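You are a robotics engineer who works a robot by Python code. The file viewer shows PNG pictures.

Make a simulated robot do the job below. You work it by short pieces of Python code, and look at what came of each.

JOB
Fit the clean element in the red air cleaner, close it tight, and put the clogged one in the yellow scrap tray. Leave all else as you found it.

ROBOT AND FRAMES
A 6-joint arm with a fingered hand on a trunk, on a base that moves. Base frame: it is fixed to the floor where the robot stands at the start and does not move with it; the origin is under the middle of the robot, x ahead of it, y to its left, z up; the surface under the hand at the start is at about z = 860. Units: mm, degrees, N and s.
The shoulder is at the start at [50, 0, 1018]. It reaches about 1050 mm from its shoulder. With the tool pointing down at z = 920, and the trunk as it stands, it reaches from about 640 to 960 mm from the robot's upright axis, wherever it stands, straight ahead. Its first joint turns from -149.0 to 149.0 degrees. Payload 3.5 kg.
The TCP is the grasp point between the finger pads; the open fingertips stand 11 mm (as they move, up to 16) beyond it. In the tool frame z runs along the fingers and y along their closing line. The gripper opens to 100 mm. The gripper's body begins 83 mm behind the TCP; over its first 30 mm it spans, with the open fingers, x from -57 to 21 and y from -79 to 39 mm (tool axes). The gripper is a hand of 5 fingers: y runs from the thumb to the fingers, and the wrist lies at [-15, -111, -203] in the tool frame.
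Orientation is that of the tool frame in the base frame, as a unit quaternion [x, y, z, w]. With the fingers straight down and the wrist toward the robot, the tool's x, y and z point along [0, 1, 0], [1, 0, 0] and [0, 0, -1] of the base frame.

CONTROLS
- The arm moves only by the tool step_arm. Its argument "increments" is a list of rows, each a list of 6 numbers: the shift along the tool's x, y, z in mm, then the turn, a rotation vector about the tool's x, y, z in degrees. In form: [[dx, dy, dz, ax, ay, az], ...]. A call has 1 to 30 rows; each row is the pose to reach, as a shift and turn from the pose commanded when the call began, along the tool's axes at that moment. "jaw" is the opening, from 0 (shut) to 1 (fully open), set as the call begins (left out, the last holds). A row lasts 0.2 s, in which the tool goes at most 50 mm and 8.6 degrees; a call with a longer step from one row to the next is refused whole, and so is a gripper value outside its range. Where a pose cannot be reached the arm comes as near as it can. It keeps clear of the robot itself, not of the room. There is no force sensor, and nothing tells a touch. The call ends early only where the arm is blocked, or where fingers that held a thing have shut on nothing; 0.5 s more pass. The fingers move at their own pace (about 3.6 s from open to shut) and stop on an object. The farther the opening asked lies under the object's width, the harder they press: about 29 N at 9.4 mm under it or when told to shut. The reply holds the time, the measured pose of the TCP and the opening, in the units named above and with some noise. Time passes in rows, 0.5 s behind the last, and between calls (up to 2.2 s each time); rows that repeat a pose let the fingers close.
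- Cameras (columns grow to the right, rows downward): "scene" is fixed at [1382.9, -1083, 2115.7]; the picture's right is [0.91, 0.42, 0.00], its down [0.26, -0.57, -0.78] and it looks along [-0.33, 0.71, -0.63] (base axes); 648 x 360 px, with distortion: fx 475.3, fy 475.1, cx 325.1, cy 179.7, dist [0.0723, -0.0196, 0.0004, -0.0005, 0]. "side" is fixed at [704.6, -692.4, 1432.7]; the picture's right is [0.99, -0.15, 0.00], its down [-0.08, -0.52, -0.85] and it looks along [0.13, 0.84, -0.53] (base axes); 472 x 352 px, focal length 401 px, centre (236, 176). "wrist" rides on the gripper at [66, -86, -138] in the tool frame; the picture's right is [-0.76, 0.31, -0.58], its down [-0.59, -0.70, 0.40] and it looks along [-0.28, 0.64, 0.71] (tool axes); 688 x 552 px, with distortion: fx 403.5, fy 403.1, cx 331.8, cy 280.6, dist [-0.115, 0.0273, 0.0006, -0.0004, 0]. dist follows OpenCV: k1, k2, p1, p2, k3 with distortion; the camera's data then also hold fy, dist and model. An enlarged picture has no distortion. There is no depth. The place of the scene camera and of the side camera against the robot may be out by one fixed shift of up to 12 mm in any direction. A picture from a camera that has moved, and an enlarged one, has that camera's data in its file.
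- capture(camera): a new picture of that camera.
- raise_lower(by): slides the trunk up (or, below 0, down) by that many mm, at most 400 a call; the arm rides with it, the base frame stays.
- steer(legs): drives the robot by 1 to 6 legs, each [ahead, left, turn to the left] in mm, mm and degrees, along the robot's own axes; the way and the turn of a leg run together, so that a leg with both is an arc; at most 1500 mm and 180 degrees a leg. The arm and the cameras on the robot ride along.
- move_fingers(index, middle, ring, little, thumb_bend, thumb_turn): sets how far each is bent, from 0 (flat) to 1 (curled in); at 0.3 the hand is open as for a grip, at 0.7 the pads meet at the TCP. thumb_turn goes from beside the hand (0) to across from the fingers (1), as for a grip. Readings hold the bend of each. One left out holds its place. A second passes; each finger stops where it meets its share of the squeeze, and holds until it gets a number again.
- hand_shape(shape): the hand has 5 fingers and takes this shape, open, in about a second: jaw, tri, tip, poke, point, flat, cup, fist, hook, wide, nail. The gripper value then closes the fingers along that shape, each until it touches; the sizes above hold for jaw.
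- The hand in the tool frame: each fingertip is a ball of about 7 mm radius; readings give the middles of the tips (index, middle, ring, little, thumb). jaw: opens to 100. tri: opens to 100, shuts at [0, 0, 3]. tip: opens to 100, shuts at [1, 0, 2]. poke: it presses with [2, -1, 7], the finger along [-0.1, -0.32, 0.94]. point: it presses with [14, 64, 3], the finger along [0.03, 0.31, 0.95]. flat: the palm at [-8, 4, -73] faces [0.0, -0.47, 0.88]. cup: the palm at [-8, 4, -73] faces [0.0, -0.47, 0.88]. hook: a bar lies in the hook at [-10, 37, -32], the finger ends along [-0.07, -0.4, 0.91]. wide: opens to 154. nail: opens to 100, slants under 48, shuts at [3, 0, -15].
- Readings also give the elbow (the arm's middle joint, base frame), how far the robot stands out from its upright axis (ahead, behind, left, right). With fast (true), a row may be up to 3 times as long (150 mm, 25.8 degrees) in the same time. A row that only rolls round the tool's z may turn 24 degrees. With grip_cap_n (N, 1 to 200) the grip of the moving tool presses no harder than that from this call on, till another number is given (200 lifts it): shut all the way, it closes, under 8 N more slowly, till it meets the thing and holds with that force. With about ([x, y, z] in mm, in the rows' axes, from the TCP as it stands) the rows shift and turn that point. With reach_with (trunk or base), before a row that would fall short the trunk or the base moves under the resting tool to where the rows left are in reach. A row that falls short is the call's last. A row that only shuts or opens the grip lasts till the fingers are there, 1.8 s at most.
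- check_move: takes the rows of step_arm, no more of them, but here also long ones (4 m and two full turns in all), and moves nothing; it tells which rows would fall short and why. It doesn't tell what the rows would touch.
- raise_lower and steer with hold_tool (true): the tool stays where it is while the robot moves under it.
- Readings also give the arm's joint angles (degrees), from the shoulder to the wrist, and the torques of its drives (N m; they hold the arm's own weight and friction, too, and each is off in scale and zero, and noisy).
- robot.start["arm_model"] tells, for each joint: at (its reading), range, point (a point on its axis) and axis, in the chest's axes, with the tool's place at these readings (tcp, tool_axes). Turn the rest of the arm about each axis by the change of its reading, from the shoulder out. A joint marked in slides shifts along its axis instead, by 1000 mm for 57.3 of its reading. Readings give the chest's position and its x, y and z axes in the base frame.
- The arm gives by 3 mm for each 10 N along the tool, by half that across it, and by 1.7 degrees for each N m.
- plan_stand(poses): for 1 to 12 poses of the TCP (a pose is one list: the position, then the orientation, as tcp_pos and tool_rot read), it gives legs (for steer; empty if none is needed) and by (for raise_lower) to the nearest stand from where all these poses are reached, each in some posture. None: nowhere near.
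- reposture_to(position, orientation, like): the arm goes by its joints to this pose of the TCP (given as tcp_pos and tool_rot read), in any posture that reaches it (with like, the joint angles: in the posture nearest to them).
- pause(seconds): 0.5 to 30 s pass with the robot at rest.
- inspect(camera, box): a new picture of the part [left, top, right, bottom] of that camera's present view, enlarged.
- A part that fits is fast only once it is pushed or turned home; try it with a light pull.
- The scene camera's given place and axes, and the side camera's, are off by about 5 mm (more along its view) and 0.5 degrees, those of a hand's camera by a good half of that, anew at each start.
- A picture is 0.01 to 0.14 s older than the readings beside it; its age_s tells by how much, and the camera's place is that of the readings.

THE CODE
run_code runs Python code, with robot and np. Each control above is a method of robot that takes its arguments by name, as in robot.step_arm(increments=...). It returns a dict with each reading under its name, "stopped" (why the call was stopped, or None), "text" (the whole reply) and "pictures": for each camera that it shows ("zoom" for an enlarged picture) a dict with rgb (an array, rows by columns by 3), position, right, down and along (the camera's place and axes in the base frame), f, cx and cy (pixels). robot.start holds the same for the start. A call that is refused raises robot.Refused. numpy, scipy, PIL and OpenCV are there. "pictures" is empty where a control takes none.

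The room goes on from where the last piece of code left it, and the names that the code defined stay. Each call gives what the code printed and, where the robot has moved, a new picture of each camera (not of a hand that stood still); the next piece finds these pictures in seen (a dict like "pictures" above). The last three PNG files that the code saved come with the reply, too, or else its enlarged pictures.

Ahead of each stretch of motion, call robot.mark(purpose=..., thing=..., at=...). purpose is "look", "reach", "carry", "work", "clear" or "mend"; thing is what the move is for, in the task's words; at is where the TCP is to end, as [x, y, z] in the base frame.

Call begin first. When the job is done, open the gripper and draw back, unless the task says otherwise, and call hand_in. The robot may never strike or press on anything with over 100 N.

Request:
begin()

```text
The code runs in /workdir/runs/start0.
t: 0.0
tcp_pos: [610.8, 92.0, 1192.9]
tool_rot: [0.707, 0.707, 0.0, 0.001]
opening: 99.9
shape: jaw
bend: [0.3, 0.3, 0.3, 0.3, 0.3, 0.98]
fingertips: [[6.1, 54.9, 0.6], [-10.7, 57.2, 4.3], [-28.2, 56.4, -0.6], [-42.7, 52.7, -20.0], [0.9, -57.9, 3.3]]
joint angles: [-9.5, 129.6, 0.0, 6.5, -5.7, -92.9, 7.3]
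joint torques: [0.98, 11.68, -0.22, 16.97, -0.01, 0.86, -0.04]
elbow: [423.5, 64.3, 1332.2]
trunk travel left (down, up): [-513.0, 197.0]
robot x, y, heading: [1.5, -3.5, -0.2]
stands out: [682.0, 310.0, 310.0, 310.0]
chest position: [0.3, 0.7, 1017.4]
chest axes: [[1.0, 0.0, 0.0008], [0.0, 1.0, -0.0008], [-0.0008, 0.0008, 1.0]]
at 0 s; pictures: scene, wrist, side
```

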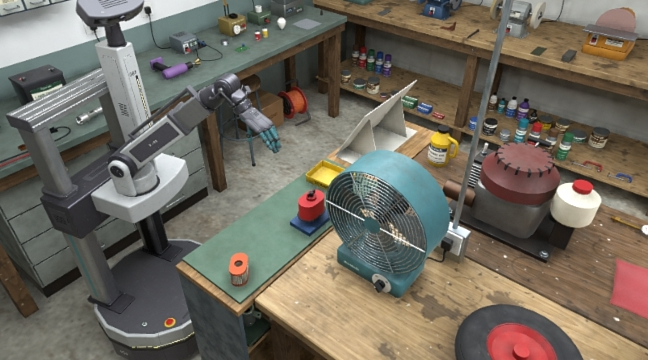

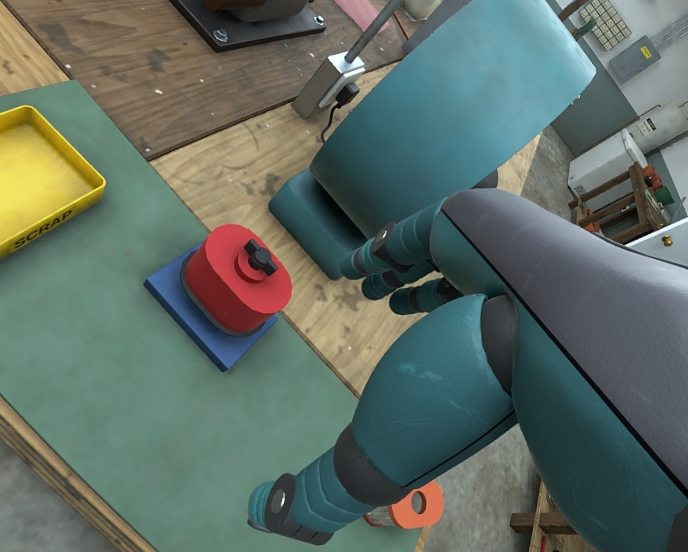

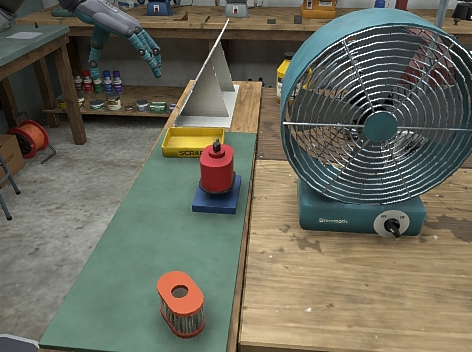

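```python
print(robot.start.keys())
print(robot.start['arm_model'])
from PIL import Image
def save(p,name): Image.fromarray(p['rgb']).save(name)
Z={}
Z['s1']=robot.inspect(camera='side',box=[176,130,256,220])['pictures']['zoom']
Z['w1']=robot.inspect(camera='wrist',box=[135,210,305,380])['pictures']['zoom']
Z['c1']=robot.inspect(camera='scene',box=[275,175,345,240])['pictures']['zoom']
for k in Z:
    print(k,{a:b for a,b in Z[k].items() if a!='rgb'},Z[k]['rgb'].shape)
```

```text
dict_keys(['stopped', 'text', 't', 'tcp_pos', 'tool_rot', 'opening', 'shape', 'bend', 'fingertips', 'joint angles', 'joint torques', 'elbow', 'trunk travel left (down, up)', 'robot x, y, heading', 'stands out', 'chest position', 'chest axes', 'pictures', 'arm_model'])
{'at': [-9.46, 129.56, 0.0, 6.47, -5.68, -92.92, 7.29], 'range': [[-147.0, 147.0], [38.0, 138.0], [0.0, 0.0], [0.0, 19.0], [-164.0, 164.0], [-115.0, 115.0], [-172.0, 172.0]], 'point': [[50.7, -0.7, -129.7], [50.8, -0.8, 0.3], [324.8, 44.6, 229.4], [426.0, 61.3, 314.0], [426.0, 61.3, 314.0], [502.1, 74.0, 377.6], [541.2, 74.0, 325.7]], 'axis': [[-0.0008, 0.0008, -1.0], [0.1643, -0.9864, -0.001], [0.0, 0.0, 0.0], [0.761, 0.1261, 0.6364], [0.761, 0.1261, 0.6364], [0.1014, -0.992, 0.0754], [0.6012, 0.0007, -0.7991]], 'slides': [False, False, False, True, False, False, False], 'tcp': [613.2, 89.1, 174.6], 'tool_axes': [[0.0, 1.0, 0.0009], [1.0, 0.0, -0.0007], [-0.0007, 0.0009, -1.0]]}
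s1 {'position': array([ 704.6, -692.4, 1432.7]), 'right': array([ 0.9879, -0.1549,  0.    ]), 'down': array([-0.0818, -0.5219, -0.8491]), 'along': array([ 0.1315,  0.8388, -0.5283]), 'f': 1569.4, 'cx': 314.2, 'cy': 179.9, 'age_s': 0.103} (352, 472, 3)
w1 {'position': array([ 525.2,  156.9, 1331.6]), 'right': array([ 0.3066, -0.7572,  0.5768]), 'down': array([-0.7035, -0.5884, -0.3985]), 'along': array([ 0.6412, -0.2836, -0.7131]), 'f': 1257.6, 'cx': 702.8, 'cy': 227.2, 'age_s': 0.032} (548, 688, 3)
c1 {'position': array([ 1382.9, -1083. ,  2115.7]), 'right': array([0.9084, 0.4181, 0.    ]), 'down': array([ 0.2627, -0.5707, -0.778 ]), 'along': array([-0.3253,  0.7067, -0.6283]), 'f': 2628.1, 'cx': 407.1, 'cy': 26.1, 'age_s': 0.07} (359, 648, 3)
at 0 s; pictures: 002_zoom.png, 003_zoom.png, 004_zoom.png
```

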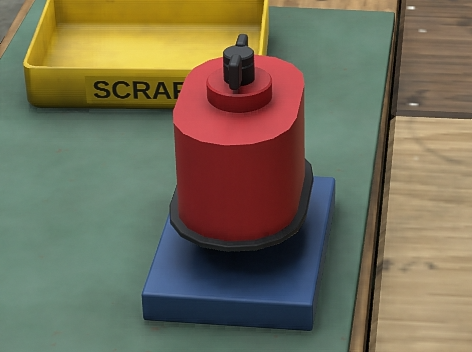

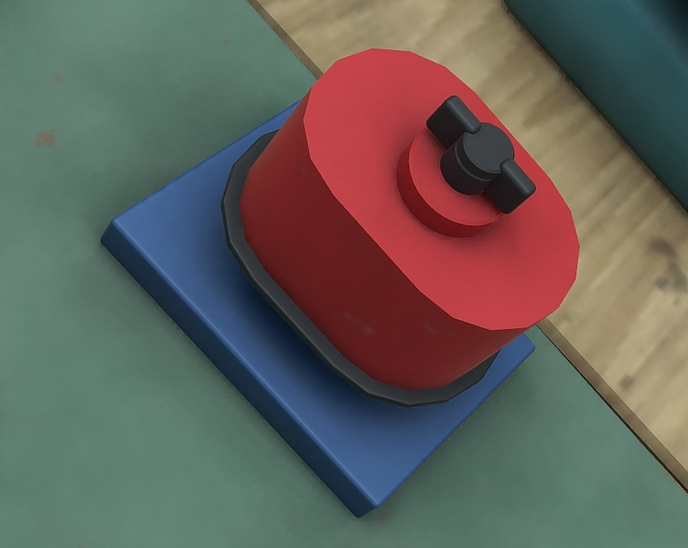

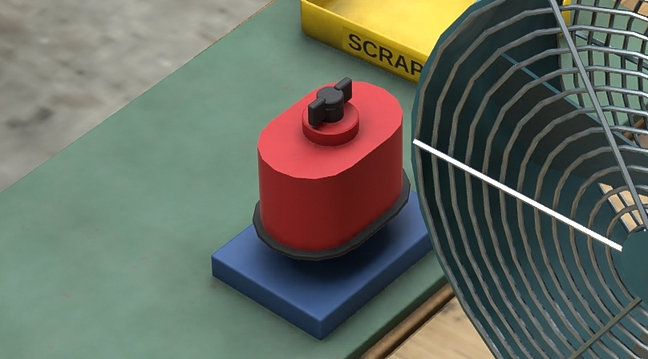

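```python
Z['s2']=robot.inspect(camera='side',box=[140,262,222,345])['pictures']['zoom']
Z['c2']=robot.inspect(camera='scene',box=[205,242,275,297])['pictures']['zoom']
Z['w2']=robot.inspect(camera='wrist',box=[345,455,465,550])['pictures']['zoom']
```

```text
at 0 s; pictures: 005_zoom.png, 006_zoom.png, 007_zoom.png
```

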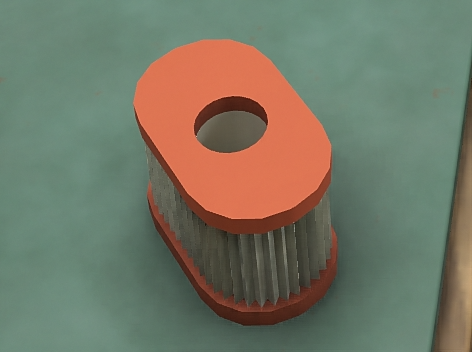

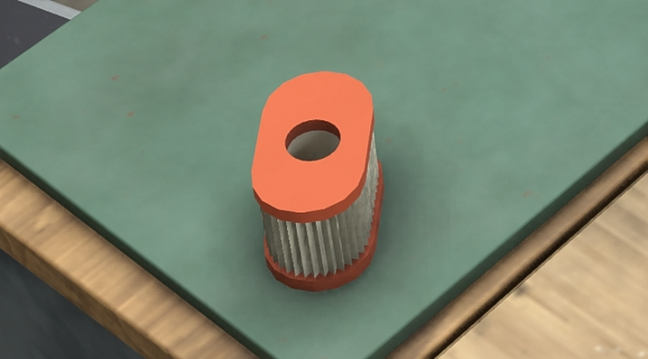

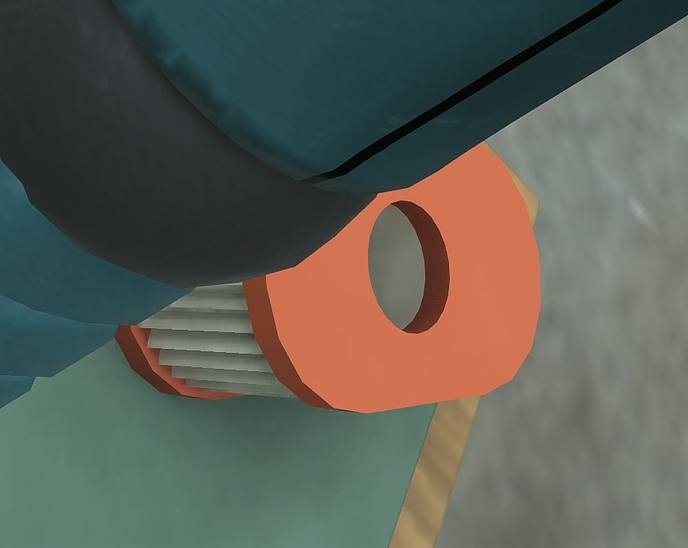

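```python
Z['s3']=robot.inspect(camera='side',box=[190,130,244,176])['pictures']['zoom']
Z['c3']=robot.inspect(camera='scene',box=[290,182,332,212])['pictures']['zoom']
Z['w3']=robot.inspect(camera='wrist',box=[215,225,300,295])['pictures']['zoom']
```

```text
at 0 s; pictures: 008_zoom.png, 009_zoom.png, 010_zoom.png
```

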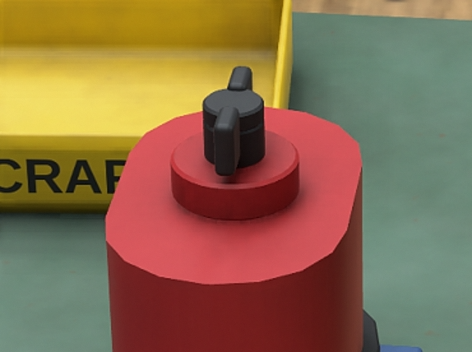

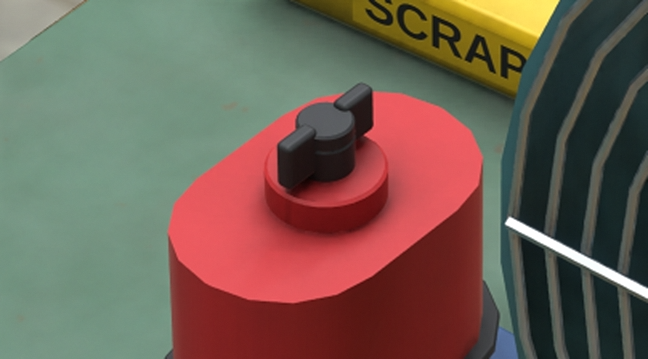

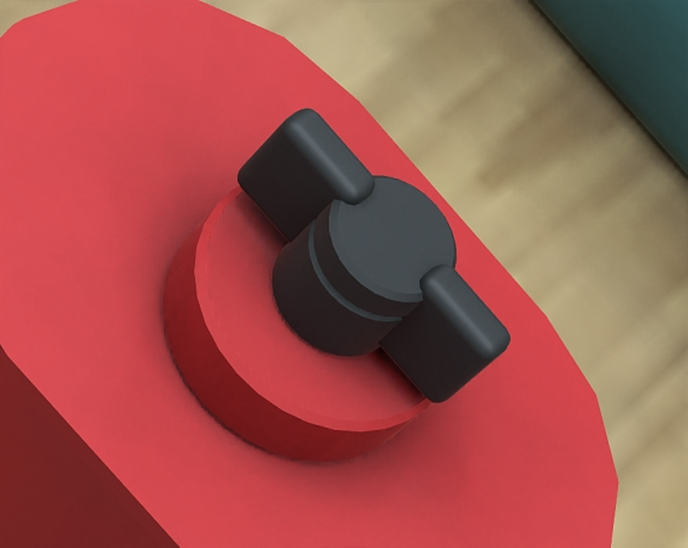

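```python
import cv2
from scipy.spatial.transform import Rotation as Rot
from scipy.optimize import least_squares
def ray(p,u,v):
    if 'dist' in p and p['dist'] is not None:
        K=np.array([[p['f'],0,p['cx']],[0,p.get('fy',p['f']),p['cy']],[0,0,1.]])
        x,y=cv2.undistortPoints(np.array([[[u,v]]],float),K,np.array(p['dist'],float))[0,0]
    else:
        x=(u-p['cx'])/p['f'];y=(v-p['cy'])/p['f']
    d=x*np.array(p['right'])+y*np.array(p['down'])+np.array(p['along'])
    return np.array(p['position'],float),d/np.linalg.norm(d)
def tri(*obs):
    A=np.zeros((3,3));b=np.zeros(3);rs=[]
    for p,u,v in obs:
        o,d=ray(p,u,v);M=np.eye(3)-np.outer(d,d);A+=M;b+=M@o;rs.append((o,M))
    X=np.linalg.solve(A,b)
    return X.round(1),[round(float(np.linalg.norm(M@(X-o))),1) for o,M in rs]
def onz(p,u,v,z):
    o,d=ray(p,u,v);return (o+d*(z-o[2])/d[2])
def proj(p,X):
    X=np.atleast_2d(np.array(X,float))-np.array(p['position'])
    z=X@np.array(p['along']);x=X@np.array(p['right'])/z;y=X@np.array(p['down'])/z
    if 'dist' in p and p['dist'] is not None:
        k1,k2,p1,p2,k3=p['dist'];r2=x*x+y*y;k=1+k1*r2+k2*r2**2+k3*r2**3
        x,y=x*k+2*p1*x*y+p2*(r2+2*x*x),y*k+p1*(r2+2*y*y)+2*p2*x*y
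    return np.stack([x*p['f']+p['cx'],y*p.get('fy',p['f'])+p['cy']],1)
np.set_printoptions(precision=2,suppress=True)
print('nut top',tri((Z['s3'],233,103),(Z['c3'],325,119),(Z['w3'],392,235)))
print('nut top sw',tri((Z['s3'],233,103),(Z['w3'],392,235)),tri((Z['c3'],325,119),(Z['w3'],392,235)),tri((Z['s3'],233,103),(Z['c3'],325,119)))
print('wing far',tri((Z['s3'],243,68),(Z['c3'],366,86),(Z['w3'],300,117)))
print('wing near',tri((Z['s3'],224,128),(Z['c3'],285,147),(Z['w3'],497,347)))
print('elem hole',tri((Z['s2'],231,124),(Z['c2'],313,140),(Z['w2'],409,267)))
print('blue corner near-left top',tri((Z['s1'],143,294),(Z['c1'],212,258),(Z['w1'],377,506)))
print('blue corner near-left bot',tri((Z['s1'],143,320),(Z['c1'],212,277),(Z['w1'],359,518)))
print('blue corner near-right top',tri((Z['s1'],314,305),(Z['c1'],321,319),(Z['w1'],535,347)))
print({k:v for k,v in robot.start['pictures']['wrist'].items() if k!='rgb'})
Z['s4']=robot.inspect(camera='side',box=[150,110,240,170])['pictures']['zoom']
Z['c4']=robot.inspect(camera='scene',box=[295,150,365,195])['pictures']['zoom']
Z['w4']=robot.inspect(camera='wrist',box=[0,80,200,280])['pictures']['zoom']
```

```text
nut top (array([ 786.6,  103.3, 1006.5]), [13.1, 16.3, 5.4])
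nut top sw (array([ 784. ,  110.4, 1015.5]), [3.0, 3.0]) (array([789.3, 101.5, 994.6]), [8.5, 8.5]) (array([ 789.8,   77. , 1023.2]), [12.3, 12.3])
wing far (array([ 791.7,  121.6, 1008.2]), [13.4, 16.9, 5.7])
wing near (array([ 781.8,   84.4, 1008. ]), [13.5, 15.8, 4.8])
elem hole (array([ 683.6, -241.1,  923.5]), [12.8, 12.0, 3.9])
blue corner near-left top (array([720.3,  49.5, 878.4]), [15.4, 16.7, 3.7])
blue corner near-left bot (array([719.6,  49.3, 860.1]), [15.1, 16.6, 3.5])
blue corner near-right top (array([816.7,  23.4, 881. ]), [13.4, 14.7, 3.6])
{'position': array([ 525.2,  156.9, 1331.6]), 'right': array([ 0.31, -0.76,  0.58]), 'down': array([-0.7 , -0.59, -0.4 ]), 'along': array([ 0.64, -0.28, -0.71]), 'f': 403.5, 'cx': 331.8, 'cy': 280.6, 'fy': 403.1, 'dist': array([-0.12,  0.03,  0.  , -0.  ,  0.  ]), 'model': 'radial', 'age_s': 0.032}
at 0 s; pictures: 011_zoom.png, 012_zoom.png, 013_zoom.png
```

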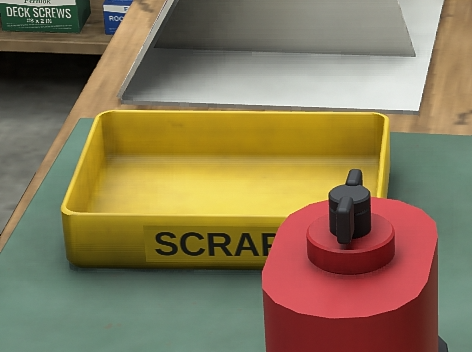

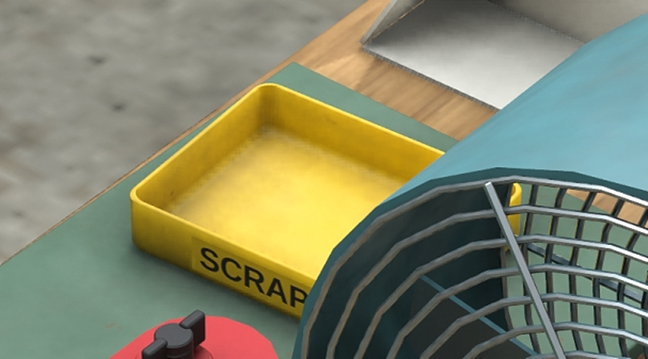

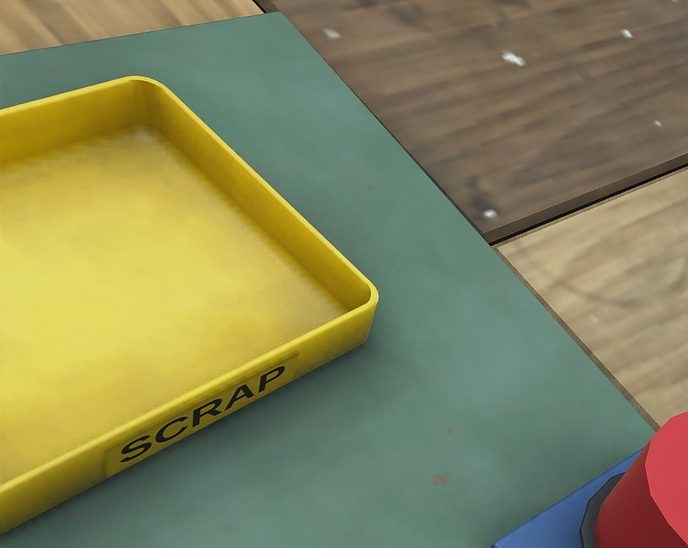

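```python
Z['s5']=robot.inspect(camera='side',box=[60,0,190,100])['pictures']['zoom']
Z['c5']=robot.inspect(camera='scene',box=[190,70,320,170])['pictures']['zoom']
r=robot.inspect(camera='wrist',box=[220,180,688,552]);Z['w5']=r['pictures']['zoom']
print(r['text'])
```

```text
1.31 times; it has an f, cx and cy of its own
at 0 s; pictures: 014_zoom.png, 015_zoom.png, 016_zoom.png
```

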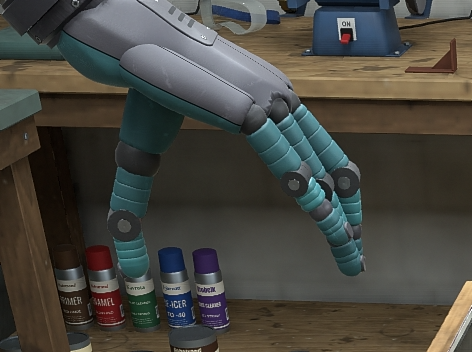

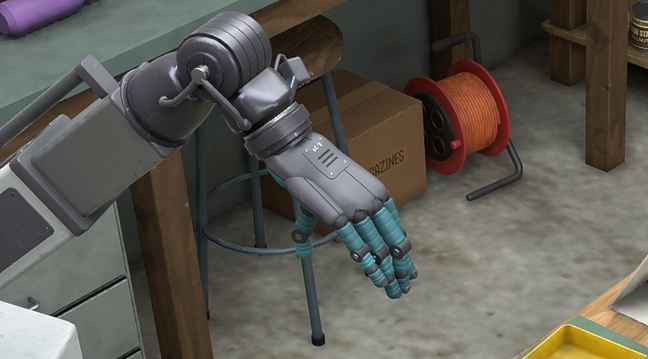

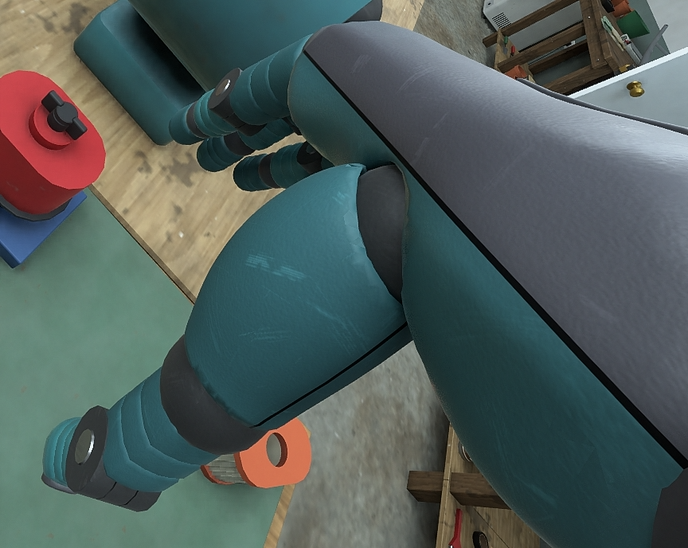

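```python
S=robot.start
def tips_world(r):
    R=Rot.from_quat(r['tool_rot']);return np.array(r['tcp_pos'])+R.apply(np.array(r['fingertips']))
def overlay(p,pts,name,rad=None,scale=1,col=(255,255,0)):
    im=p['rgb'].copy()
    if scale!=1: im=cv2.resize(im,None,fx=scale,fy=scale,interpolation=cv2.INTER_CUBIC)
    pts=np.atleast_2d(pts)
    uv=proj(p,pts)
    for X,q in zip(pts,uv):
        q=(q+0.5)*scale-0.5
        z=(X-p['position'])@p['along']
        cv2.circle(im,(int(q[0]*16),int(q[1]*16)),16 if rad is None else int(rad*p['f']/z*16*scale),col,1,cv2.LINE_AA,4)
    Image.fromarray(im).save(name);return uv
T=tips_world(S);print(T)
print(overlay(Z['s5'],T,'a.png',7,2));print(overlay(Z['c5'],T,'b.png',7,2));print(overlay(Z['w5'],T,'c.png',7,1))
```

```text
[[ 665.7    98.1  1192.37]
 [ 668.01   81.29 1188.7 ]
 [ 667.2    63.8  1193.62]
 [ 663.47   49.33 1213.03]
 [ 552.9    92.9  1189.52]]
[[337.22 250.05]
 [341.69 265.77]
 [338.71 267.  ]
 [326.94 239.37]
 [126.89 267.98]]
[[411.02 244.22]
 [404.83 256.92]
 [394.75 261.91]
 [382.28 251.79]
 [307.97 222.46]]
[[176.38 123.15]
 [203.53 148.09]
 [242.26 169.95]
 [302.02 180.25]
 [ 60.98 434.81]]
at 0 s; pictures: a.png, b.png, c.png
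```

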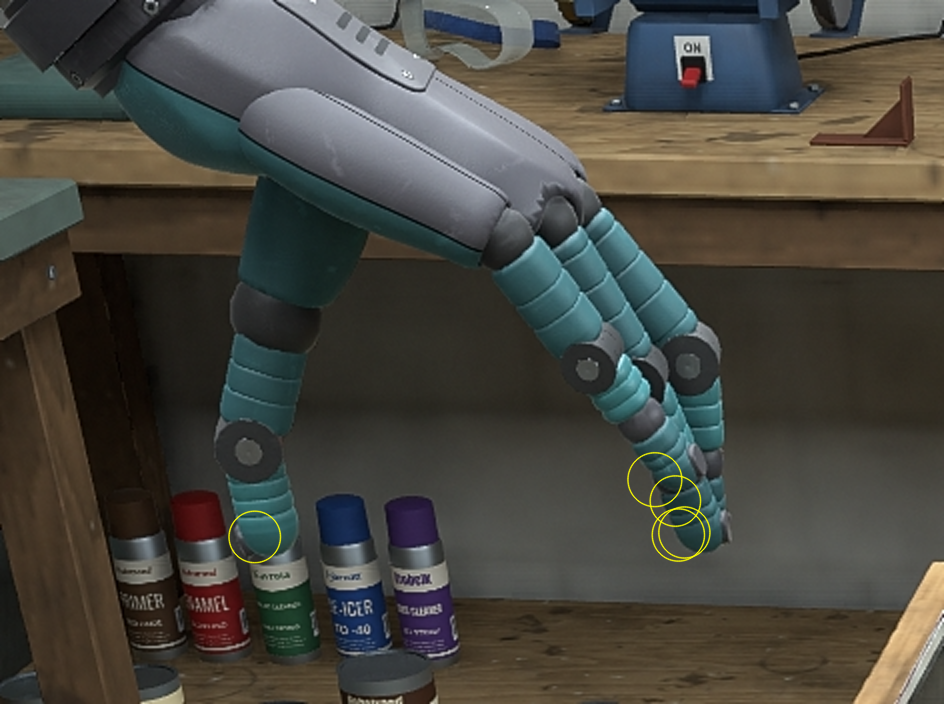

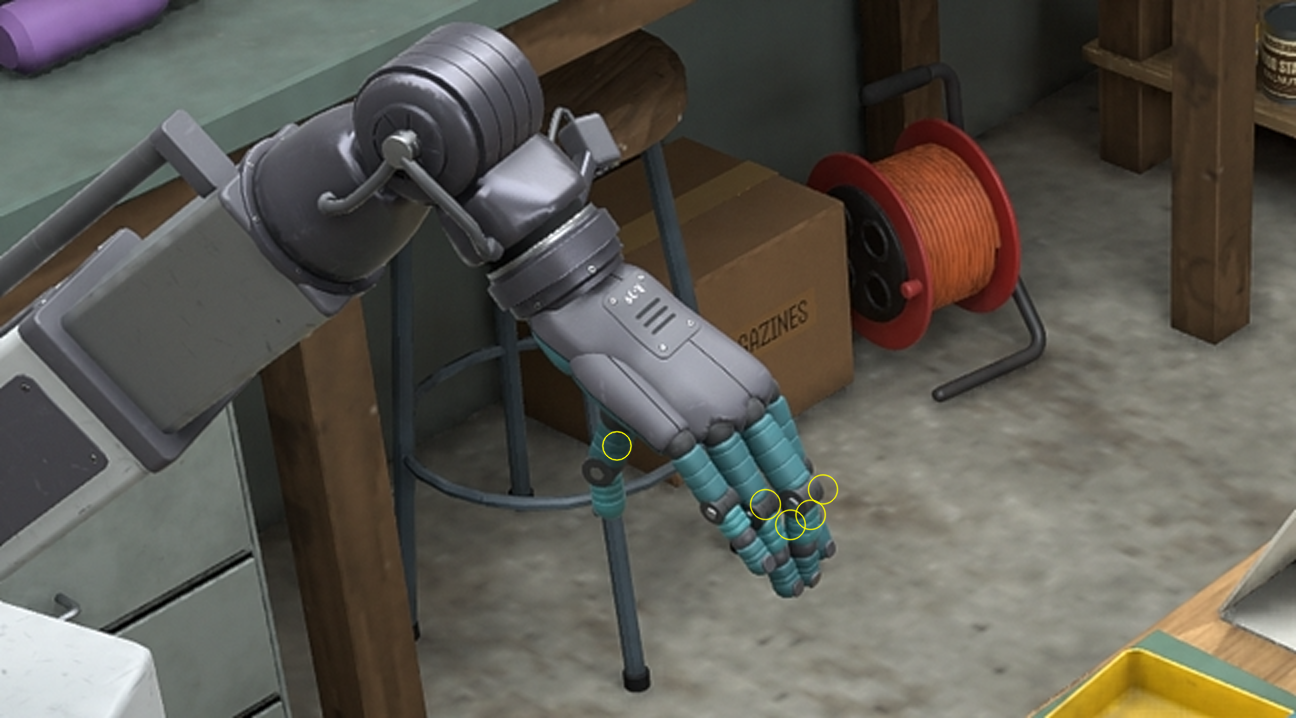

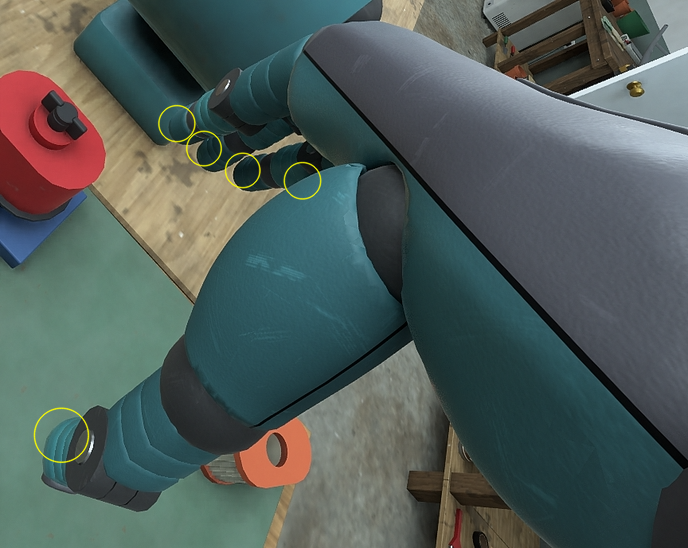

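```python
def camname(p):
    q=np.array(p['position'])
    if np.linalg.norm(q-[1382.9,-1083,2115.7])<1: return 'scene'
    if np.linalg.norm(q-[704.6,-692.4,1432.7])<1: return 'side'
    return 'wrist'
CAL={'scene':np.zeros(6),'side':np.zeros(6),'wrist':np.zeros(6)}
def cor(p,cal=None):
    if p.get('cor'): return p
    c=(cal or CAL)[camname(p)]
    M=np.stack([p['right'],p['down'],p['along']],1)
    M2=M@Rot.from_rotvec(c[3:],degrees=True).as_matrix()
    q=dict(p);q['position']=np.array(p['position'])+M@c[:3];q['right'],q['down'],q['along']=M2.T;q['cor']=True
    return q
OBS={
'nut':[('s3',233,103),('c3',325,119),('w3',392,235)],
'hole':[('s2',231,124),('c2',313,140),('w2',409,267)],
'b1t':[('s1',143,294),('c1',212,258),('w1',377,506)],
'b1b':[('s1',143,320),('c1',212,277),('w1',359,518)],
'b2t':[('s1',314,305),('c1',321,319),('w1',535,347)],
'matFR':[('s1',394,13),('w4',281,13)],
'matFL':[('s4',80,118),('c4',295,62)],
'trayFR':[('s4',386,115),('w4',143,77)],
'trayFL':[('s4',101,112),('c4',265,85)],
'trayNL':[('s4',64,212),('c4',132,195)],
}
KN=[(T[4],'s5',134,265.5),(T[2],'s5',349,264),(T[4],'c5',304.5,251.5),(T[0],'c5',410,274),(T[1],'c5',403.5,286.5),(T[2],'c5',393.5,291.5),(T[3],'c5',380,280)]
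ZP={'b1b':860,'matFR':860,'matFL':860}
def BA(verbose=True):
    names=list(OBS)
    X0=np.array([tri(*[(Z[k],u,v) for k,u,v in OBS[n]])[0] for n in names])
    def f(x):
        cal={'scene':x[0:6],'side':x[6:12],'wrist':x[12:18]};zt=x[18]
        P=x[19:].reshape(-1,3);res=[]
        res+=list(x[0:3]/9)+list(x[3:6]/.5)+list(x[6:9]/9)+list(x[9:12]/.5)+list(x[12:15]/2.5)+list(x[15:18]/.3)+[(zt-860)/5]
        cache={}
        def C(k):
            if k not in cache: cache[k]=cor(Z[k],cal)
            return cache[k]
        for n,X in zip(names,P):
            for k,u,v in OBS[n]:
                p=C(k);d=np.linalg.norm(X-p['position'])
                res+=list((proj(p,X)[0]-[u,v])*d/p['f']/0.8)
            if n in ZP: res.append((X[2]-zt)/0.7)
        for X,k,u,v in KN:
            p=C(k);d=np.linalg.norm(X-p['position'])
            res+=list((proj(p,X)[0]-[u,v])*d/p['f']/2.5)
        return np.array(res)
    s=least_squares(f,np.r_[np.zeros(18),860,X0.ravel()])
    x=s.x
    CAL.update({'scene':x[0:6],'side':x[6:12],'wrist':x[12:18]})
    P=dict(zip(names,x[19:].reshape(-1,3)))
    cov=np.linalg.inv(s.jac.T@s.jac);sd=np.sqrt(np.diag(cov))
    if verbose:
        print('cost',s.cost,len(s.fun),'table',x[18],sd[18]);print(CAL)
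        for i,n in enumerate(names): print(n,P[n],sd[19+3*i:22+3*i])
    return P
P=BA()
def tz(*obs): return tri(*[(cor(Z[k]),u,v) for k,u,v in obs])
print('wing far',tz(('s3',243,68),('c3',366,86),('w3',300,117)))
print('wing near',tz(('s3',224,128),('c3',285,147),('w3',497,347)))
```

```text
cost 12.01020022574692 86 table 870.9246352655242 2.440096775175772
{'scene': array([ 0.5 , -0.36, -7.53,  0.95,  0.1 , -0.05]), 'side': array([-7.87,  0.8 ,  2.2 , -0.06,  0.13, -0.04]), 'wrist': array([-0.65, -0.77,  1.65,  0.12, -0.05, -0.1 ])}
nut [ 780.64  111.35 1015.75] [1.52 2.36 1.82]
hole [ 678.96 -230.96  931.16] [1.92 2.56 2.53]
b1t [715.38  56.93 889.7 ] [1.66 2.47 2.33]
b1b [714.79  56.65 871.31] [1.7  2.48 2.38]
b2t [811.05  31.57 890.94] [1.81 2.59 2.38]
matFR [943.22 441.45 870.82] [2.79 4.21 2.55]
matFL [656.88 517.54 870.85] [2.39 4.62 2.51]
trayFR [835.35 421.88 904.05] [2.37 3.96 2.64]
trayFL [671.76 444.96 907.01] [2.2  4.68 2.86]
trayNL [649.72 326.07 905.63] [1.99 4.11 2.81]
wing far (array([ 785.8,  129.4, 1017.4]), [0.1, 0.2, 0.2])
wing near (array([ 775.9,   92.7, 1017.1]), [0.1, 0.3, 0.2])
at 0 s; pictures: none, as the robot has not moved
```

```python
def stadium(c,L,W,ang,z,n=40):
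    a=np.radians(ang);e=np.array([np.cos(a),np.sin(a)]);m=np.array([-e[1],e[0]])
    r=W/2;h=(L-W)/2;pts=[]
    for s in (1,-1):
        for t in np.linspace(-np.pi/2,np.pi/2,n):
            pts.append(np.r_[np.array(c[:2])+s*((h+r*np.cos(t))*e+r*np.sin(t)*m),z])
    return np.array(pts)
def sd_stad(q,c,L,W,ang):
    a=np.radians(ang);e=np.array([np.cos(a),np.sin(a)]);m=np.array([-e[1],e[0]])
    d=q[:2]-np.array(c[:2]);u=abs(d@e)-(L-W)/2;v=d@m
    return np.hypot(max(u,0),v)-W/2
def fitstad(obs,x0,circle=False,fixz=None):
    def f(x):
        L=x[4] if circle else x[3]
        z=x[2] if fixz is None else fixz
        return [sd_stad(onz(cor(Z[k]),u,v,z),x[:2],L,x[4],x[5]) for k in obs for u,v in obs[k]]
    s=least_squares(f,x0);return s.x,np.round(np.abs(s.fun).max(),2)
print('cover top',fitstad({'w1':[(372,48),(415,53),(453,73),(567,209),(579,247),(575,285),(557,314),(527,329),(490,329),(450,315),(412,287),(316,169),(303,127),(310,89),(335,61)],
 's3':[(106,240),(125,265),(162,280),(210,284),(261,277),(307,260),(339,235),(362,162),(358,139),(336,119)],
 'c3':[(169,235),(179,266),(206,289),(246,302),(291,303),(335,294),(372,273),(472,186),(483,157),(474,128),(447,106),(409,93)]},[781,111,985,100,72,75]))
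print('boss top',fitstad({'w3':[(195,265),(205,318),(245,380),(300,420),(365,431),(415,415),(215,205)],'s3':[(171,160),(299,160),(235,193)],'c3':[(264,170),(388,168),(326,208)]},[781,111,995,36,36,0],True))
print('hub top',fitstad({'w3':[(329,220),(345,268),(390,299),(456,255),(435,205),(385,176)],'s3':[(202,104),(264,103),(245,117)],'c3':[(296,121),(355,120),(326,139),(320,102)]},[781,111,1015,18,18,0],True))
print('elem top',fitstad({'s2':[(134,104),(138,78),(153,57),(178,43),(207,39),(237,42),(263,55),(326,137),(332,155),(328,183),(306,204),(278,216),(243,219),(210,215),(184,193)],
 'c2':[(252,187),(263,201),(283,211),(307,212),(331,207),(350,195),(362,178),(374,105),(368,88),(347,75),(322,71),(297,75),(275,90),(264,108)],
 'w2':[(266,300),(276,345),(302,385),(333,408),(368,413),(480,396),(512,380),(533,345),(541,300),(538,240),(520,187)]},[679,-231,931,80,55,110]))
print('elem hole',fitstad({'s2':[(194,128),(268,120),(232,96),(230,153)],'c2':[(285,143),(341,137),(314,120),(312,161)],'w2':[(368,255),(450,275),(400,200),(416,334)]},[679,-231,931,22,22,0],True))
print('elem bottom',fitstad({'s2':[(148,205),(156,230),(202,298),(222,318),(250,326),(282,323),(310,309),(330,290),(338,262)],'c2':[(265,258),(275,280),(295,289),(318,291),(342,286),(360,275),(372,258)],'w2':[(116,336),(130,368),(158,391),(185,398),(212,400)]},[679,-231,871,80,55,110]))
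print('flange top',fitstad({'w1':[(223,200),(232,165),(228,238),(246,270),(340,372),(378,397),(415,404),(452,399),(482,380)],'s1':[(170,207),(178,228),(201,240),(232,246),(265,243),(293,229),(313,180)],'c1':[(254,218),(262,238),(283,251),(312,256),(343,250),(370,236),(409,192)]},[781,111,915,110,80,75]))
for nm,k,u,v in [('matNL','scene',182,261),('matNR','scene',241,300)]:
    print(nm,onz(cor(S['pictures'][k]),u,v,871))
ps={k:cor(S['pictures'][k]) for k in ('scene','side','wrist')}
print('fan hub',tri((ps['scene'],372,227),(ps['side'],380,127)))
print('fan base NL',onz(ps['side'],299,228,868),onz(ps['scene'],336,262,868))
```

```text
cover top (array([780.25, 111.13, 986.59, 111.84,  70.56,  73.65]), np.float64(2.23))
boss top (array([  780.9 ,   110.9 ,   996.3 ,    36.  ,    37.75, -1739.89]), np.float64(0.87))
hub top (array([  780.74,   111.  ,  1015.5 ,    18.  ,    18.13, -5143.  ]), np.float64(0.46))
elem top (array([ 678.86, -230.92,  930.91,   96.62,   56.29,  115.55]), np.float64(1.53))
elem hole (array([ 679.16, -231.1 ,  931.16,   22.  ,   27.97, 6764.54]), np.float64(0.22))
elem bottom (array([ 678.96, -231.47,  871.64,   95.7 ,   56.31,  116.  ]), np.float64(0.64))
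flange top (array([780.91, 111.45, 922.11, 121.1 ,  82.87,  75.91]), np.float64(1.61))
matNL [ 459.58 -258.6   871.  ]
matNR [ 736.44 -315.56  871.  ]
fan hub (array([1072.5,  -57.6, 1108.8]), [4.3, 4.3])
fan base NL [942.12 -32.93 868.  ] [947.86 -38.19 868.  ]
at 0 s; pictures: none, as the robot has not moved
```

```python
R0=Rot.from_matrix(np.array([[0,1,0],[1,0,0],[0,0,-1.]]).T)
def Ry(psi): return Rot.from_euler('z',psi,degrees=True)*R0
def yaw_of(q):
    y=Rot.from_quat(q).apply([0,1,0]);return np.degrees(np.arctan2(y[1],y[0]))
CMD={'p':np.array(S['tcp_pos'],float),'R':Ry(0),'psi':0.}
def rows_for(poses):
    Ri=CMD['R'].inv()
    return [[float(a) for a in np.r_[Ri.apply(np.array(p)-CMD['p']),(Ri*R).as_rotvec(degrees=True)]] for p,R in poses]
N=np.array([780.8,111,1011.])
for seq in ([0,-30,-60,-80,-90,-100,-110,-120,-130,-145],[0,30,60,80,90,100,110,120,130,145]):
    r=robot.check_move(increments=rows_for([(N,Ry(a)) for a in seq]));print(r['text'])
r=robot.capture(camera='side');print(r.keys(),r['text'])
Z['s6']=robot.inspect(camera='side',box=[236,0,472,240])['pictures']['zoom']
Z['c6']=robot.inspect(camera='scene',box=[280,140,480,305])['pictures']['zoom']
Z['w6']=robot.inspect(camera='wrist',box=[220,0,620,300])['pictures']['zoom']
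```

```text
would fall short: row 6, 7, 8, 9, 10 (row 6: joint 5 at its end (1 is at the shoulder); short by 2.0 mm and 3.0 degrees; no clear posture reaches the last pose from here; with reach_with the robot looks for a place from which the rows are in reach)
fingertips at the last pose, as now bent (base frame): [[741.0, 73.0, 1011.0], [729.0, 85.0, 1007.0], [719.0, 99.0, 1011.0], [714.0, 114.0, 1032.0], [830.0, 142.0, 1008.0]]
would fall short: row 4, 5, 6, 7, 8, 9, 10 (row 4: the arm would meet the robot's body; short by 0.0 mm and 12.0 degrees; no clear posture reaches the last pose from here; it does with the base 141.0 mm ahead and -141.0 to the left and the trunk moved by 150.0; it does with the tool turned by [5.0, -30.0, 0.0] degrees about the base axes; with reach_with the robot looks for a place from which the rows are in reach)
fingertips at the last pose, as now bent (base frame): [[734.0, 136.0, 1011.0], [742.0, 151.0, 1007.0], [752.0, 165.0, 1011.0], [763.0, 175.0, 1032.0], [830.0, 76.0, 1008.0]]
dict_keys(['stopped', 'text', 'taken', 'pictures']) taken
at 0 s; pictures: scene, wrist, side, 020_zoom.png, 021_zoom.png, 022_zoom.png
```

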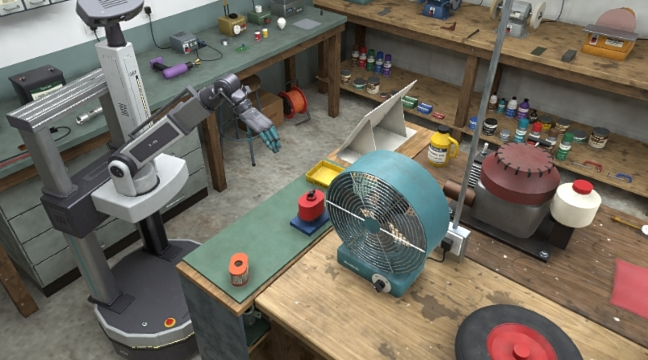

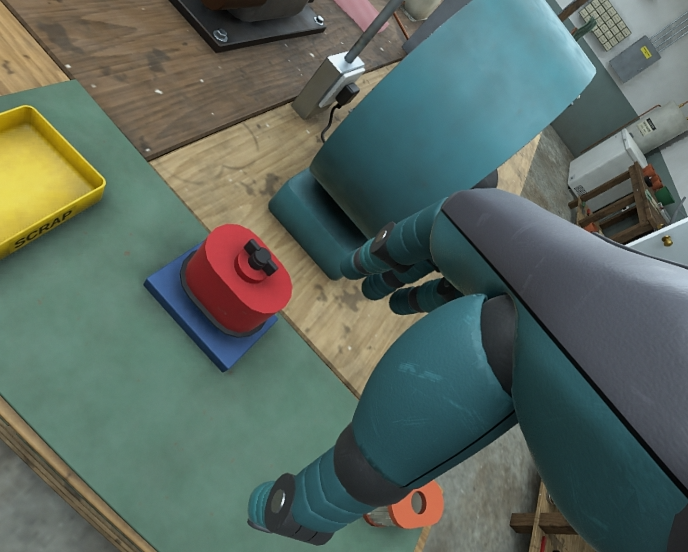

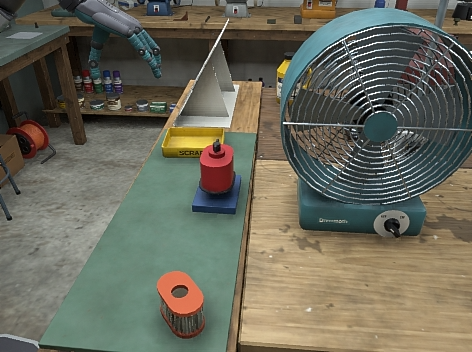

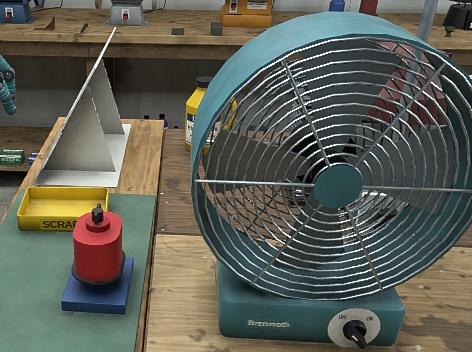

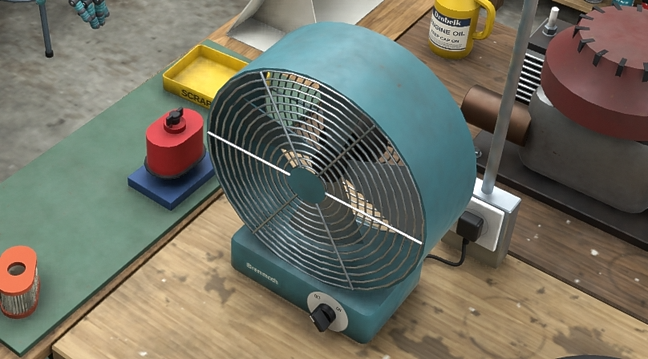

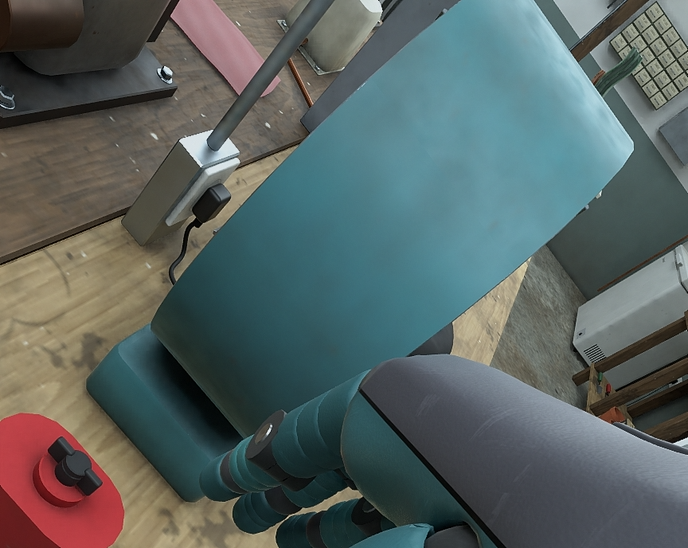

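```python
print('fan left',tz(('s6',196,181),('c6',208,133)),'hub',tz(('s6',338,185),('c6',307,186)))
print('bracket apex',tri((ps['scene'],416,81),(ps['side'],228,18)),'NL',tri((ps['scene'],337,155),(ps['side'],172,125)))
AM=S['arm_model']
def fk(q):
    R=Rot.identity();t=np.zeros(3);pts=[]
    for i in range(7):
        d=q[i]-AM['at'][i];ax=np.array(AM['axis'][i]);pt=np.array(AM['point'][i])
        if AM['slides'][i]:
            t=t+R.apply(ax*d*1000/57.3)
        elif np.linalg.norm(ax)>0:
            Ri=Rot.from_rotvec(ax/np.linalg.norm(ax)*np.radians(d))
            t=t+R.apply(pt-Ri.apply(pt));R=R*Ri
        pts.append((R.apply(pt)+t,R.apply(ax)))
    return R.apply(AM['tcp'])+t,R*Rot.from_matrix(np.array(AM['tool_axes']).T),pts
IDX=[0,1,3,4,5,6]
def ik(p,R,q0,chest=(0,0,1017.4)):
    def f(x):
        q=np.zeros(7);q[IDX]=x;a,b,_=fk(q)
        return np.r_[a+chest-p,(b*R.inv()).as_rotvec()*300]
    s=least_squares(f,np.array(q0)[IDX]);q=np.zeros(7);q[IDX]=s.x;return q
for dz in (0,100,190):
    print('trunk',dz)
    for sg in (-1,1):
        q=S['joint angles']
        for a in range(0,121,10):
            q=ik(N,Ry(sg*a),q,(0,0,1017.4+dz))
            if a in (0,60,80,90,100,110,120): print(sg*a,q[IDX].round(1))
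```

```text
fan left (array([ 897.7,  -11.1, 1110.8]), [0.6, 0.6]) hub (array([1071.8,  -57.3, 1112.7]), [1.9, 1.9])
bracket apex (array([ 924. ,  920.9, 1127.7]), [3.7, 3.7]) NL (array([679.3, 586.5, 850.4]), [1.4, 1.4])
trunk 0
0 [ -8.9 107.4  10.1  -5.7 -70.8   9. ]
-60 [-16.9 105.9  13.7 -36.1 -95.   70.1]
-80 [ -17.5  105.1   15.8  -38.5 -106.4   86.6]
-90 [ -17.3  104.7   16.9  -38.4 -112.1   94.8]
-100 [ -17.   104.4   17.9  -37.3 -117.5  103.2]
-110 [ -16.4  104.1   18.9  -35.2 -122.7  111.9]
-120 [ -15.6  103.8   19.8  -32.1 -127.4  121.2]
0 [ -8.9 107.4  10.1  -5.7 -70.8   9. ]
60 [ -0.7 106.   13.5  31.2 -85.7 -56. ]
80 [  0.  105.2  15.6  36.5 -96.2 -73. ]
90 [  -0.1  104.8   16.6   37.9 -101.7  -80.9]
100 [  -0.4  104.5   17.7   38.4 -107.2  -88.8]
110 [  -0.9  104.1   18.7   38.  -112.7  -96.6]
120 [  -1.7  103.8   19.6   36.8 -117.9 -104.7]
trunk 100
0 [ -8.9  98.8   8.8  -6.1 -62.2  10. ]
-60 [-16.9  98.   12.5 -36.  -88.6  74.8]
-80 [ -17.5   97.6   14.7  -37.4 -100.5   91.4]
-90 [ -17.3   97.4   15.8  -36.8 -106.2   99.5]
-100 [ -17.    97.2   16.8  -35.3 -111.7  107.8]
-110 [ -16.4   97.    17.9  -32.9 -116.8  116.4]
-120 [ -15.6   96.9   18.8  -29.6 -121.5  125.5]
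0 [ -8.9  98.8   8.8  -6.1 -62.2  10. ]
60 [ -0.7  98.   12.3  31.8 -78.9 -60.2]
80 [  0.   97.6  14.4  36.3 -90.1 -77.5]
90 [ -0.1  97.4  15.5  37.2 -95.8 -85.5]
100 [  -0.4   97.2   16.6   37.2 -101.5  -93.4]
110 [  -0.9   97.1   17.6   36.4 -107.  -101.2]
120 [  -1.7   96.9   18.6   34.9 -112.3 -109.2]
trunk 190
0 [ -8.9  90.6   8.4  -6.7 -54.1  11. ]
-60 [-16.9  90.6  12.1 -36.3 -82.6  79.1]
-80 [-17.5  90.5  14.3 -36.8 -94.9  95.7]
-90 [ -17.3   90.5   15.4  -35.8 -100.7  103.7]
-100 [ -17.    90.5   16.5  -34.  -106.2  111.8]
-110 [ -16.4   90.5   17.5  -31.4 -111.3  120.2]
-120 [ -15.6   90.5   18.5  -28.  -115.9  129. ]
0 [ -8.9  90.6   8.4  -6.7 -54.1  11. ]
60 [ -0.7  90.6  11.9  32.8 -72.6 -64.4]
80 [  0.   90.5  14.1  36.5 -84.4 -81.7]
90 [ -0.1  90.5  15.2  36.9 -90.4 -89.7]
100 [ -0.4  90.5  16.3  36.6 -96.2 -97.4]
110 [  -0.9   90.5   17.3   35.5 -101.7 -105.2]
120 [  -1.7   90.5   18.3   33.6 -107.  -113. ]
at 0 s; pictures: none, as the robot has not moved
```

```python
for dz in (0,100,150,190):
    for seq in ([0,-60,-90,-95,-100,-105,-110,-115,-120,-125],[0,50,60,65,70,75,80,85,90,95,100,105]):
        r=robot.check_move(increments=rows_for([(N-[0,0,dz],Ry(a)) for a in seq]));print(dz,seq,r['text'].split('\n')[0][:150])
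```

```text
0 [0, -60, -90, -95, -100, -105, -110, -115, -120, -125] would fall short: row 5, 6, 7, 8, 9, 10 (row 5: joint 5 at its end (1 is at the shoulder); short by 2.0 mm and 3.0 degrees; no clear posture reaches t
0 [0, 50, 60, 65, 70, 75, 80, 85, 90, 95, 100, 105] would fall short: row 6, 7, 8, 9, 10, 11, 12 (row 6: the arm would meet the robot's body; short by 0.0 mm and 6.0 degrees; no clear posture reaches th
100 [0, -60, -90, -95, -100, -105, -110, -115, -120, -125] would fall short: row 8, 9, 10 (row 8: joint 5 at its end (1 is at the shoulder); short by 2.0 mm and 7.0 degrees; the last pose is in reach with the 
100 [0, 50, 60, 65, 70, 75, 80, 85, 90, 95, 100, 105] would fall short: row 7, 8, 9, 10, 11, 12 (row 7: the arm would meet the robot's body; short by 0.0 mm and 6.0 degrees; the last pose is in reach with
150 [0, -60, -90, -95, -100, -105, -110, -115, -120, -125] would fall short: row 9, 10 (row 9: joint 5 at its end (1 is at the shoulder); short by 2.0 mm and 5.0 degrees; the last pose is in reach with the tru
150 [0, 50, 60, 65, 70, 75, 80, 85, 90, 95, 100, 105] would fall short: row 9, 10, 11, 12 (row 9: the arm would meet the robot's body; short by 0.0 mm and 8.0 degrees; the last pose is in reach with the t
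190 [0, -60, -90, -95, -100, -105, -110, -115, -120, -125] would fall short: row 10 (row 10: joint 5 at its end (1 is at the shoulder); short by 1.0 mm and 5.0 degrees; the last pose is in reach with the trunk
190 [0, 50, 60, 65, 70, 75, 80, 85, 90, 95, 100, 105] every row is in reach
at 0 s; pictures: scene, wrist, side
```

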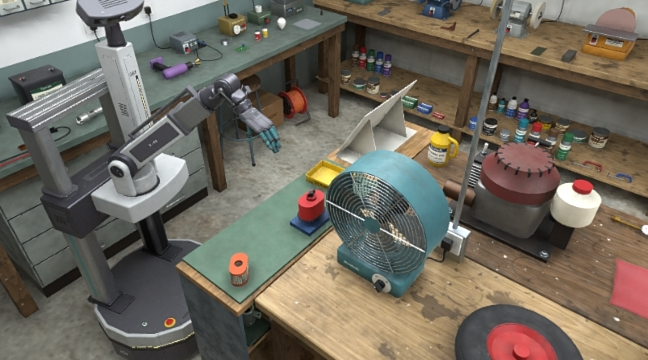

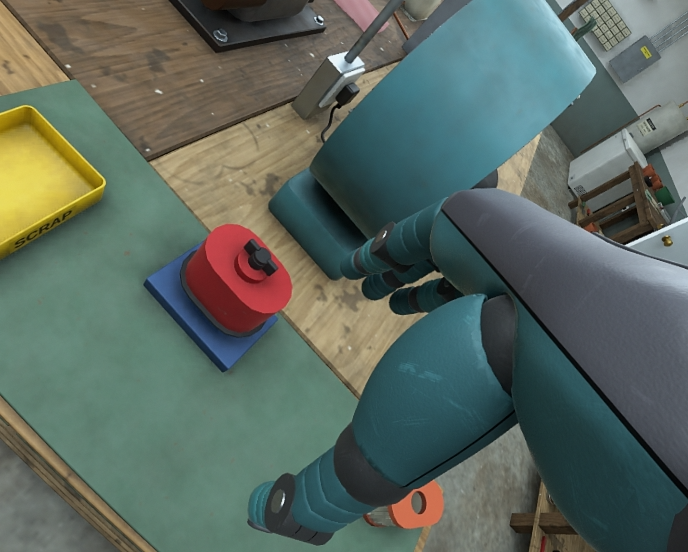

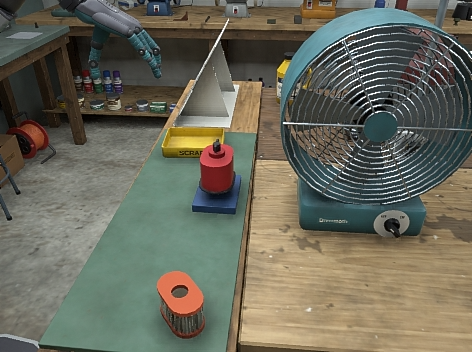

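```python
for nm,p,a in [('nutdown',[665,190,886],-15),('nutdown',[665,190,886],20),('cover',[715,-70,915],-15),('elem',[679,-231,915],26),('tray',[742,374,920],30),('tray',[742,374,920],-8),('high',[781,111,1120],-15),('high',[781,111,1060],85)]:
    print(nm,robot.check_move(increments=rows_for([(N-[0,0,190],Ry(0)),(np.array(p)-[0,0,190],Ry(a))]))['text'].split('\n')[0][:200])
LOG=[]
def show(r,tag=''):
    Rm=Rot.from_quat(r['tool_rot'])
    e=(Rm*CMD['R'].inv()).as_rotvec(degrees=True)
    LOG.append((tag,CMD['p'].copy(),CMD['R'],{k:v for k,v in r.items() if k!='pictures'}))
    print(tag,'t',r['t'],'stop',r['stopped'],'tcp',r['tcp_pos'],'err',(np.array(r['tcp_pos'])-CMD['p']).round(1),'rot err',e.round(2),'yaw %.1f'%yaw_of(r['tool_rot']),'open',r['opening'])
    print('   tips',r['fingertips'],'bend',r['bend']);print('   q',r['joint angles'],'tau',r['joint torques'],'trunk',r['trunk travel left (down, up)'])
robot.mark(purpose='reach',thing='wing nut of the red air cleaner',at=[781,111,1011])
r=robot.raise_lower(by=190,hold_tool=True);show(r,'trunk');print(r['text'])
r=robot.hand_shape(shape='tri');show(r,'tri')
```

```text
nutdown every row is in reach
nutdown every row is in reach
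cover every row is in reach
elem every row is in reach
tray every row is in reach
tray every row is in reach
high every row is in reach
high would fall short: row 2 (row 2: the arm would meet the robot's body; short by 3.0 mm and 5.0 degrees; the last pose is in reach with the trunk moved by 50.0 mm; with reach_with the robot looks for a p
trunk t 3.5 stop None tcp [610.7, 91.6, 1192.4] err [-0.1 -0.4 -0.5] rot err [-0.08 -0.08  0.  ] yaw 0.0 open 99.9
   tips [[6.1, 54.9, 0.6], [-10.7, 57.2, 4.3], [-28.2, 56.4, -0.6], [-42.7, 52.7, -20.0], [0.9, -57.9, 3.3]] bend [0.3, 0.3, 0.3, 0.3, 0.3, 0.98]
   q [-9.4, 112.5, 0.0, 0.8, -5.9, -75.9, 9.0] tau [0.94, 13.05, 0.44, 10.1, -0.04, 0.87, -0.07] trunk [-703.0, 7.0]
t: 3.5
tcp_pos: [610.7, 91.6, 1192.4]
tool_rot: [0.707, 0.707, 0.0, 0.001]
opening: 99.9
shape: jaw
bend: [0.3, 0.3, 0.3, 0.3, 0.3, 0.98]
fingertips: [[6.1, 54.9, 0.6], [-10.7, 57.2, 4.3], [-28.2, 56.4, -0.6], [-42.7, 52.7, -20.0], [0.9, -57.9, 3.3]]
joint angles: [-9.4, 112.5, 0.0, 0.8, -5.9, -75.9, 9.0]
joint torques: [0.94, 13.05, 0.44, 10.1, -0.04, 0.87, -0.07]
elbow: [410.8, 58.7, 1356.9]
trunk travel left (down, up): [-703.0, 7.0]
robot x, y, heading: [1.5, -3.5, -0.2]
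stands out: [682.0, 310.0, 310.0, 310.0]
chest position: [-1.2, 1.6, 1205.3]
chest axes: [[1.0, 0.0, 0.0008], [0.0, 1.0, -0.0008], [-0.0008, 0.0008, 1.0]]
tri t 4.4 stop None tcp [610.7, 91.7, 1192.9] err [-0.1 -0.3  0. ] rot err [-0.08 -0.08  0.  ] yaw 0.0 open 100.0
   tips [[8.5, 54.8, -0.6], [-8.7, 56.9, 4.3], [-24.6, -15.9, -38.8], [-35.7, -13.1, -39.8], [0.9, -57.9, 3.3]] bend [0.31, 0.3, 0.92, 0.9, 0.29, 0.98]
   q [-9.4, 112.6, 0.0, 0.8, -5.9, -75.9, 9.0] tau [0.6, 12.37, 0.68, 10.34, -0.2, 0.87, -0.23] trunk [-703.0, 7.0]
at 4 s; pictures: scene, wrist, side
```

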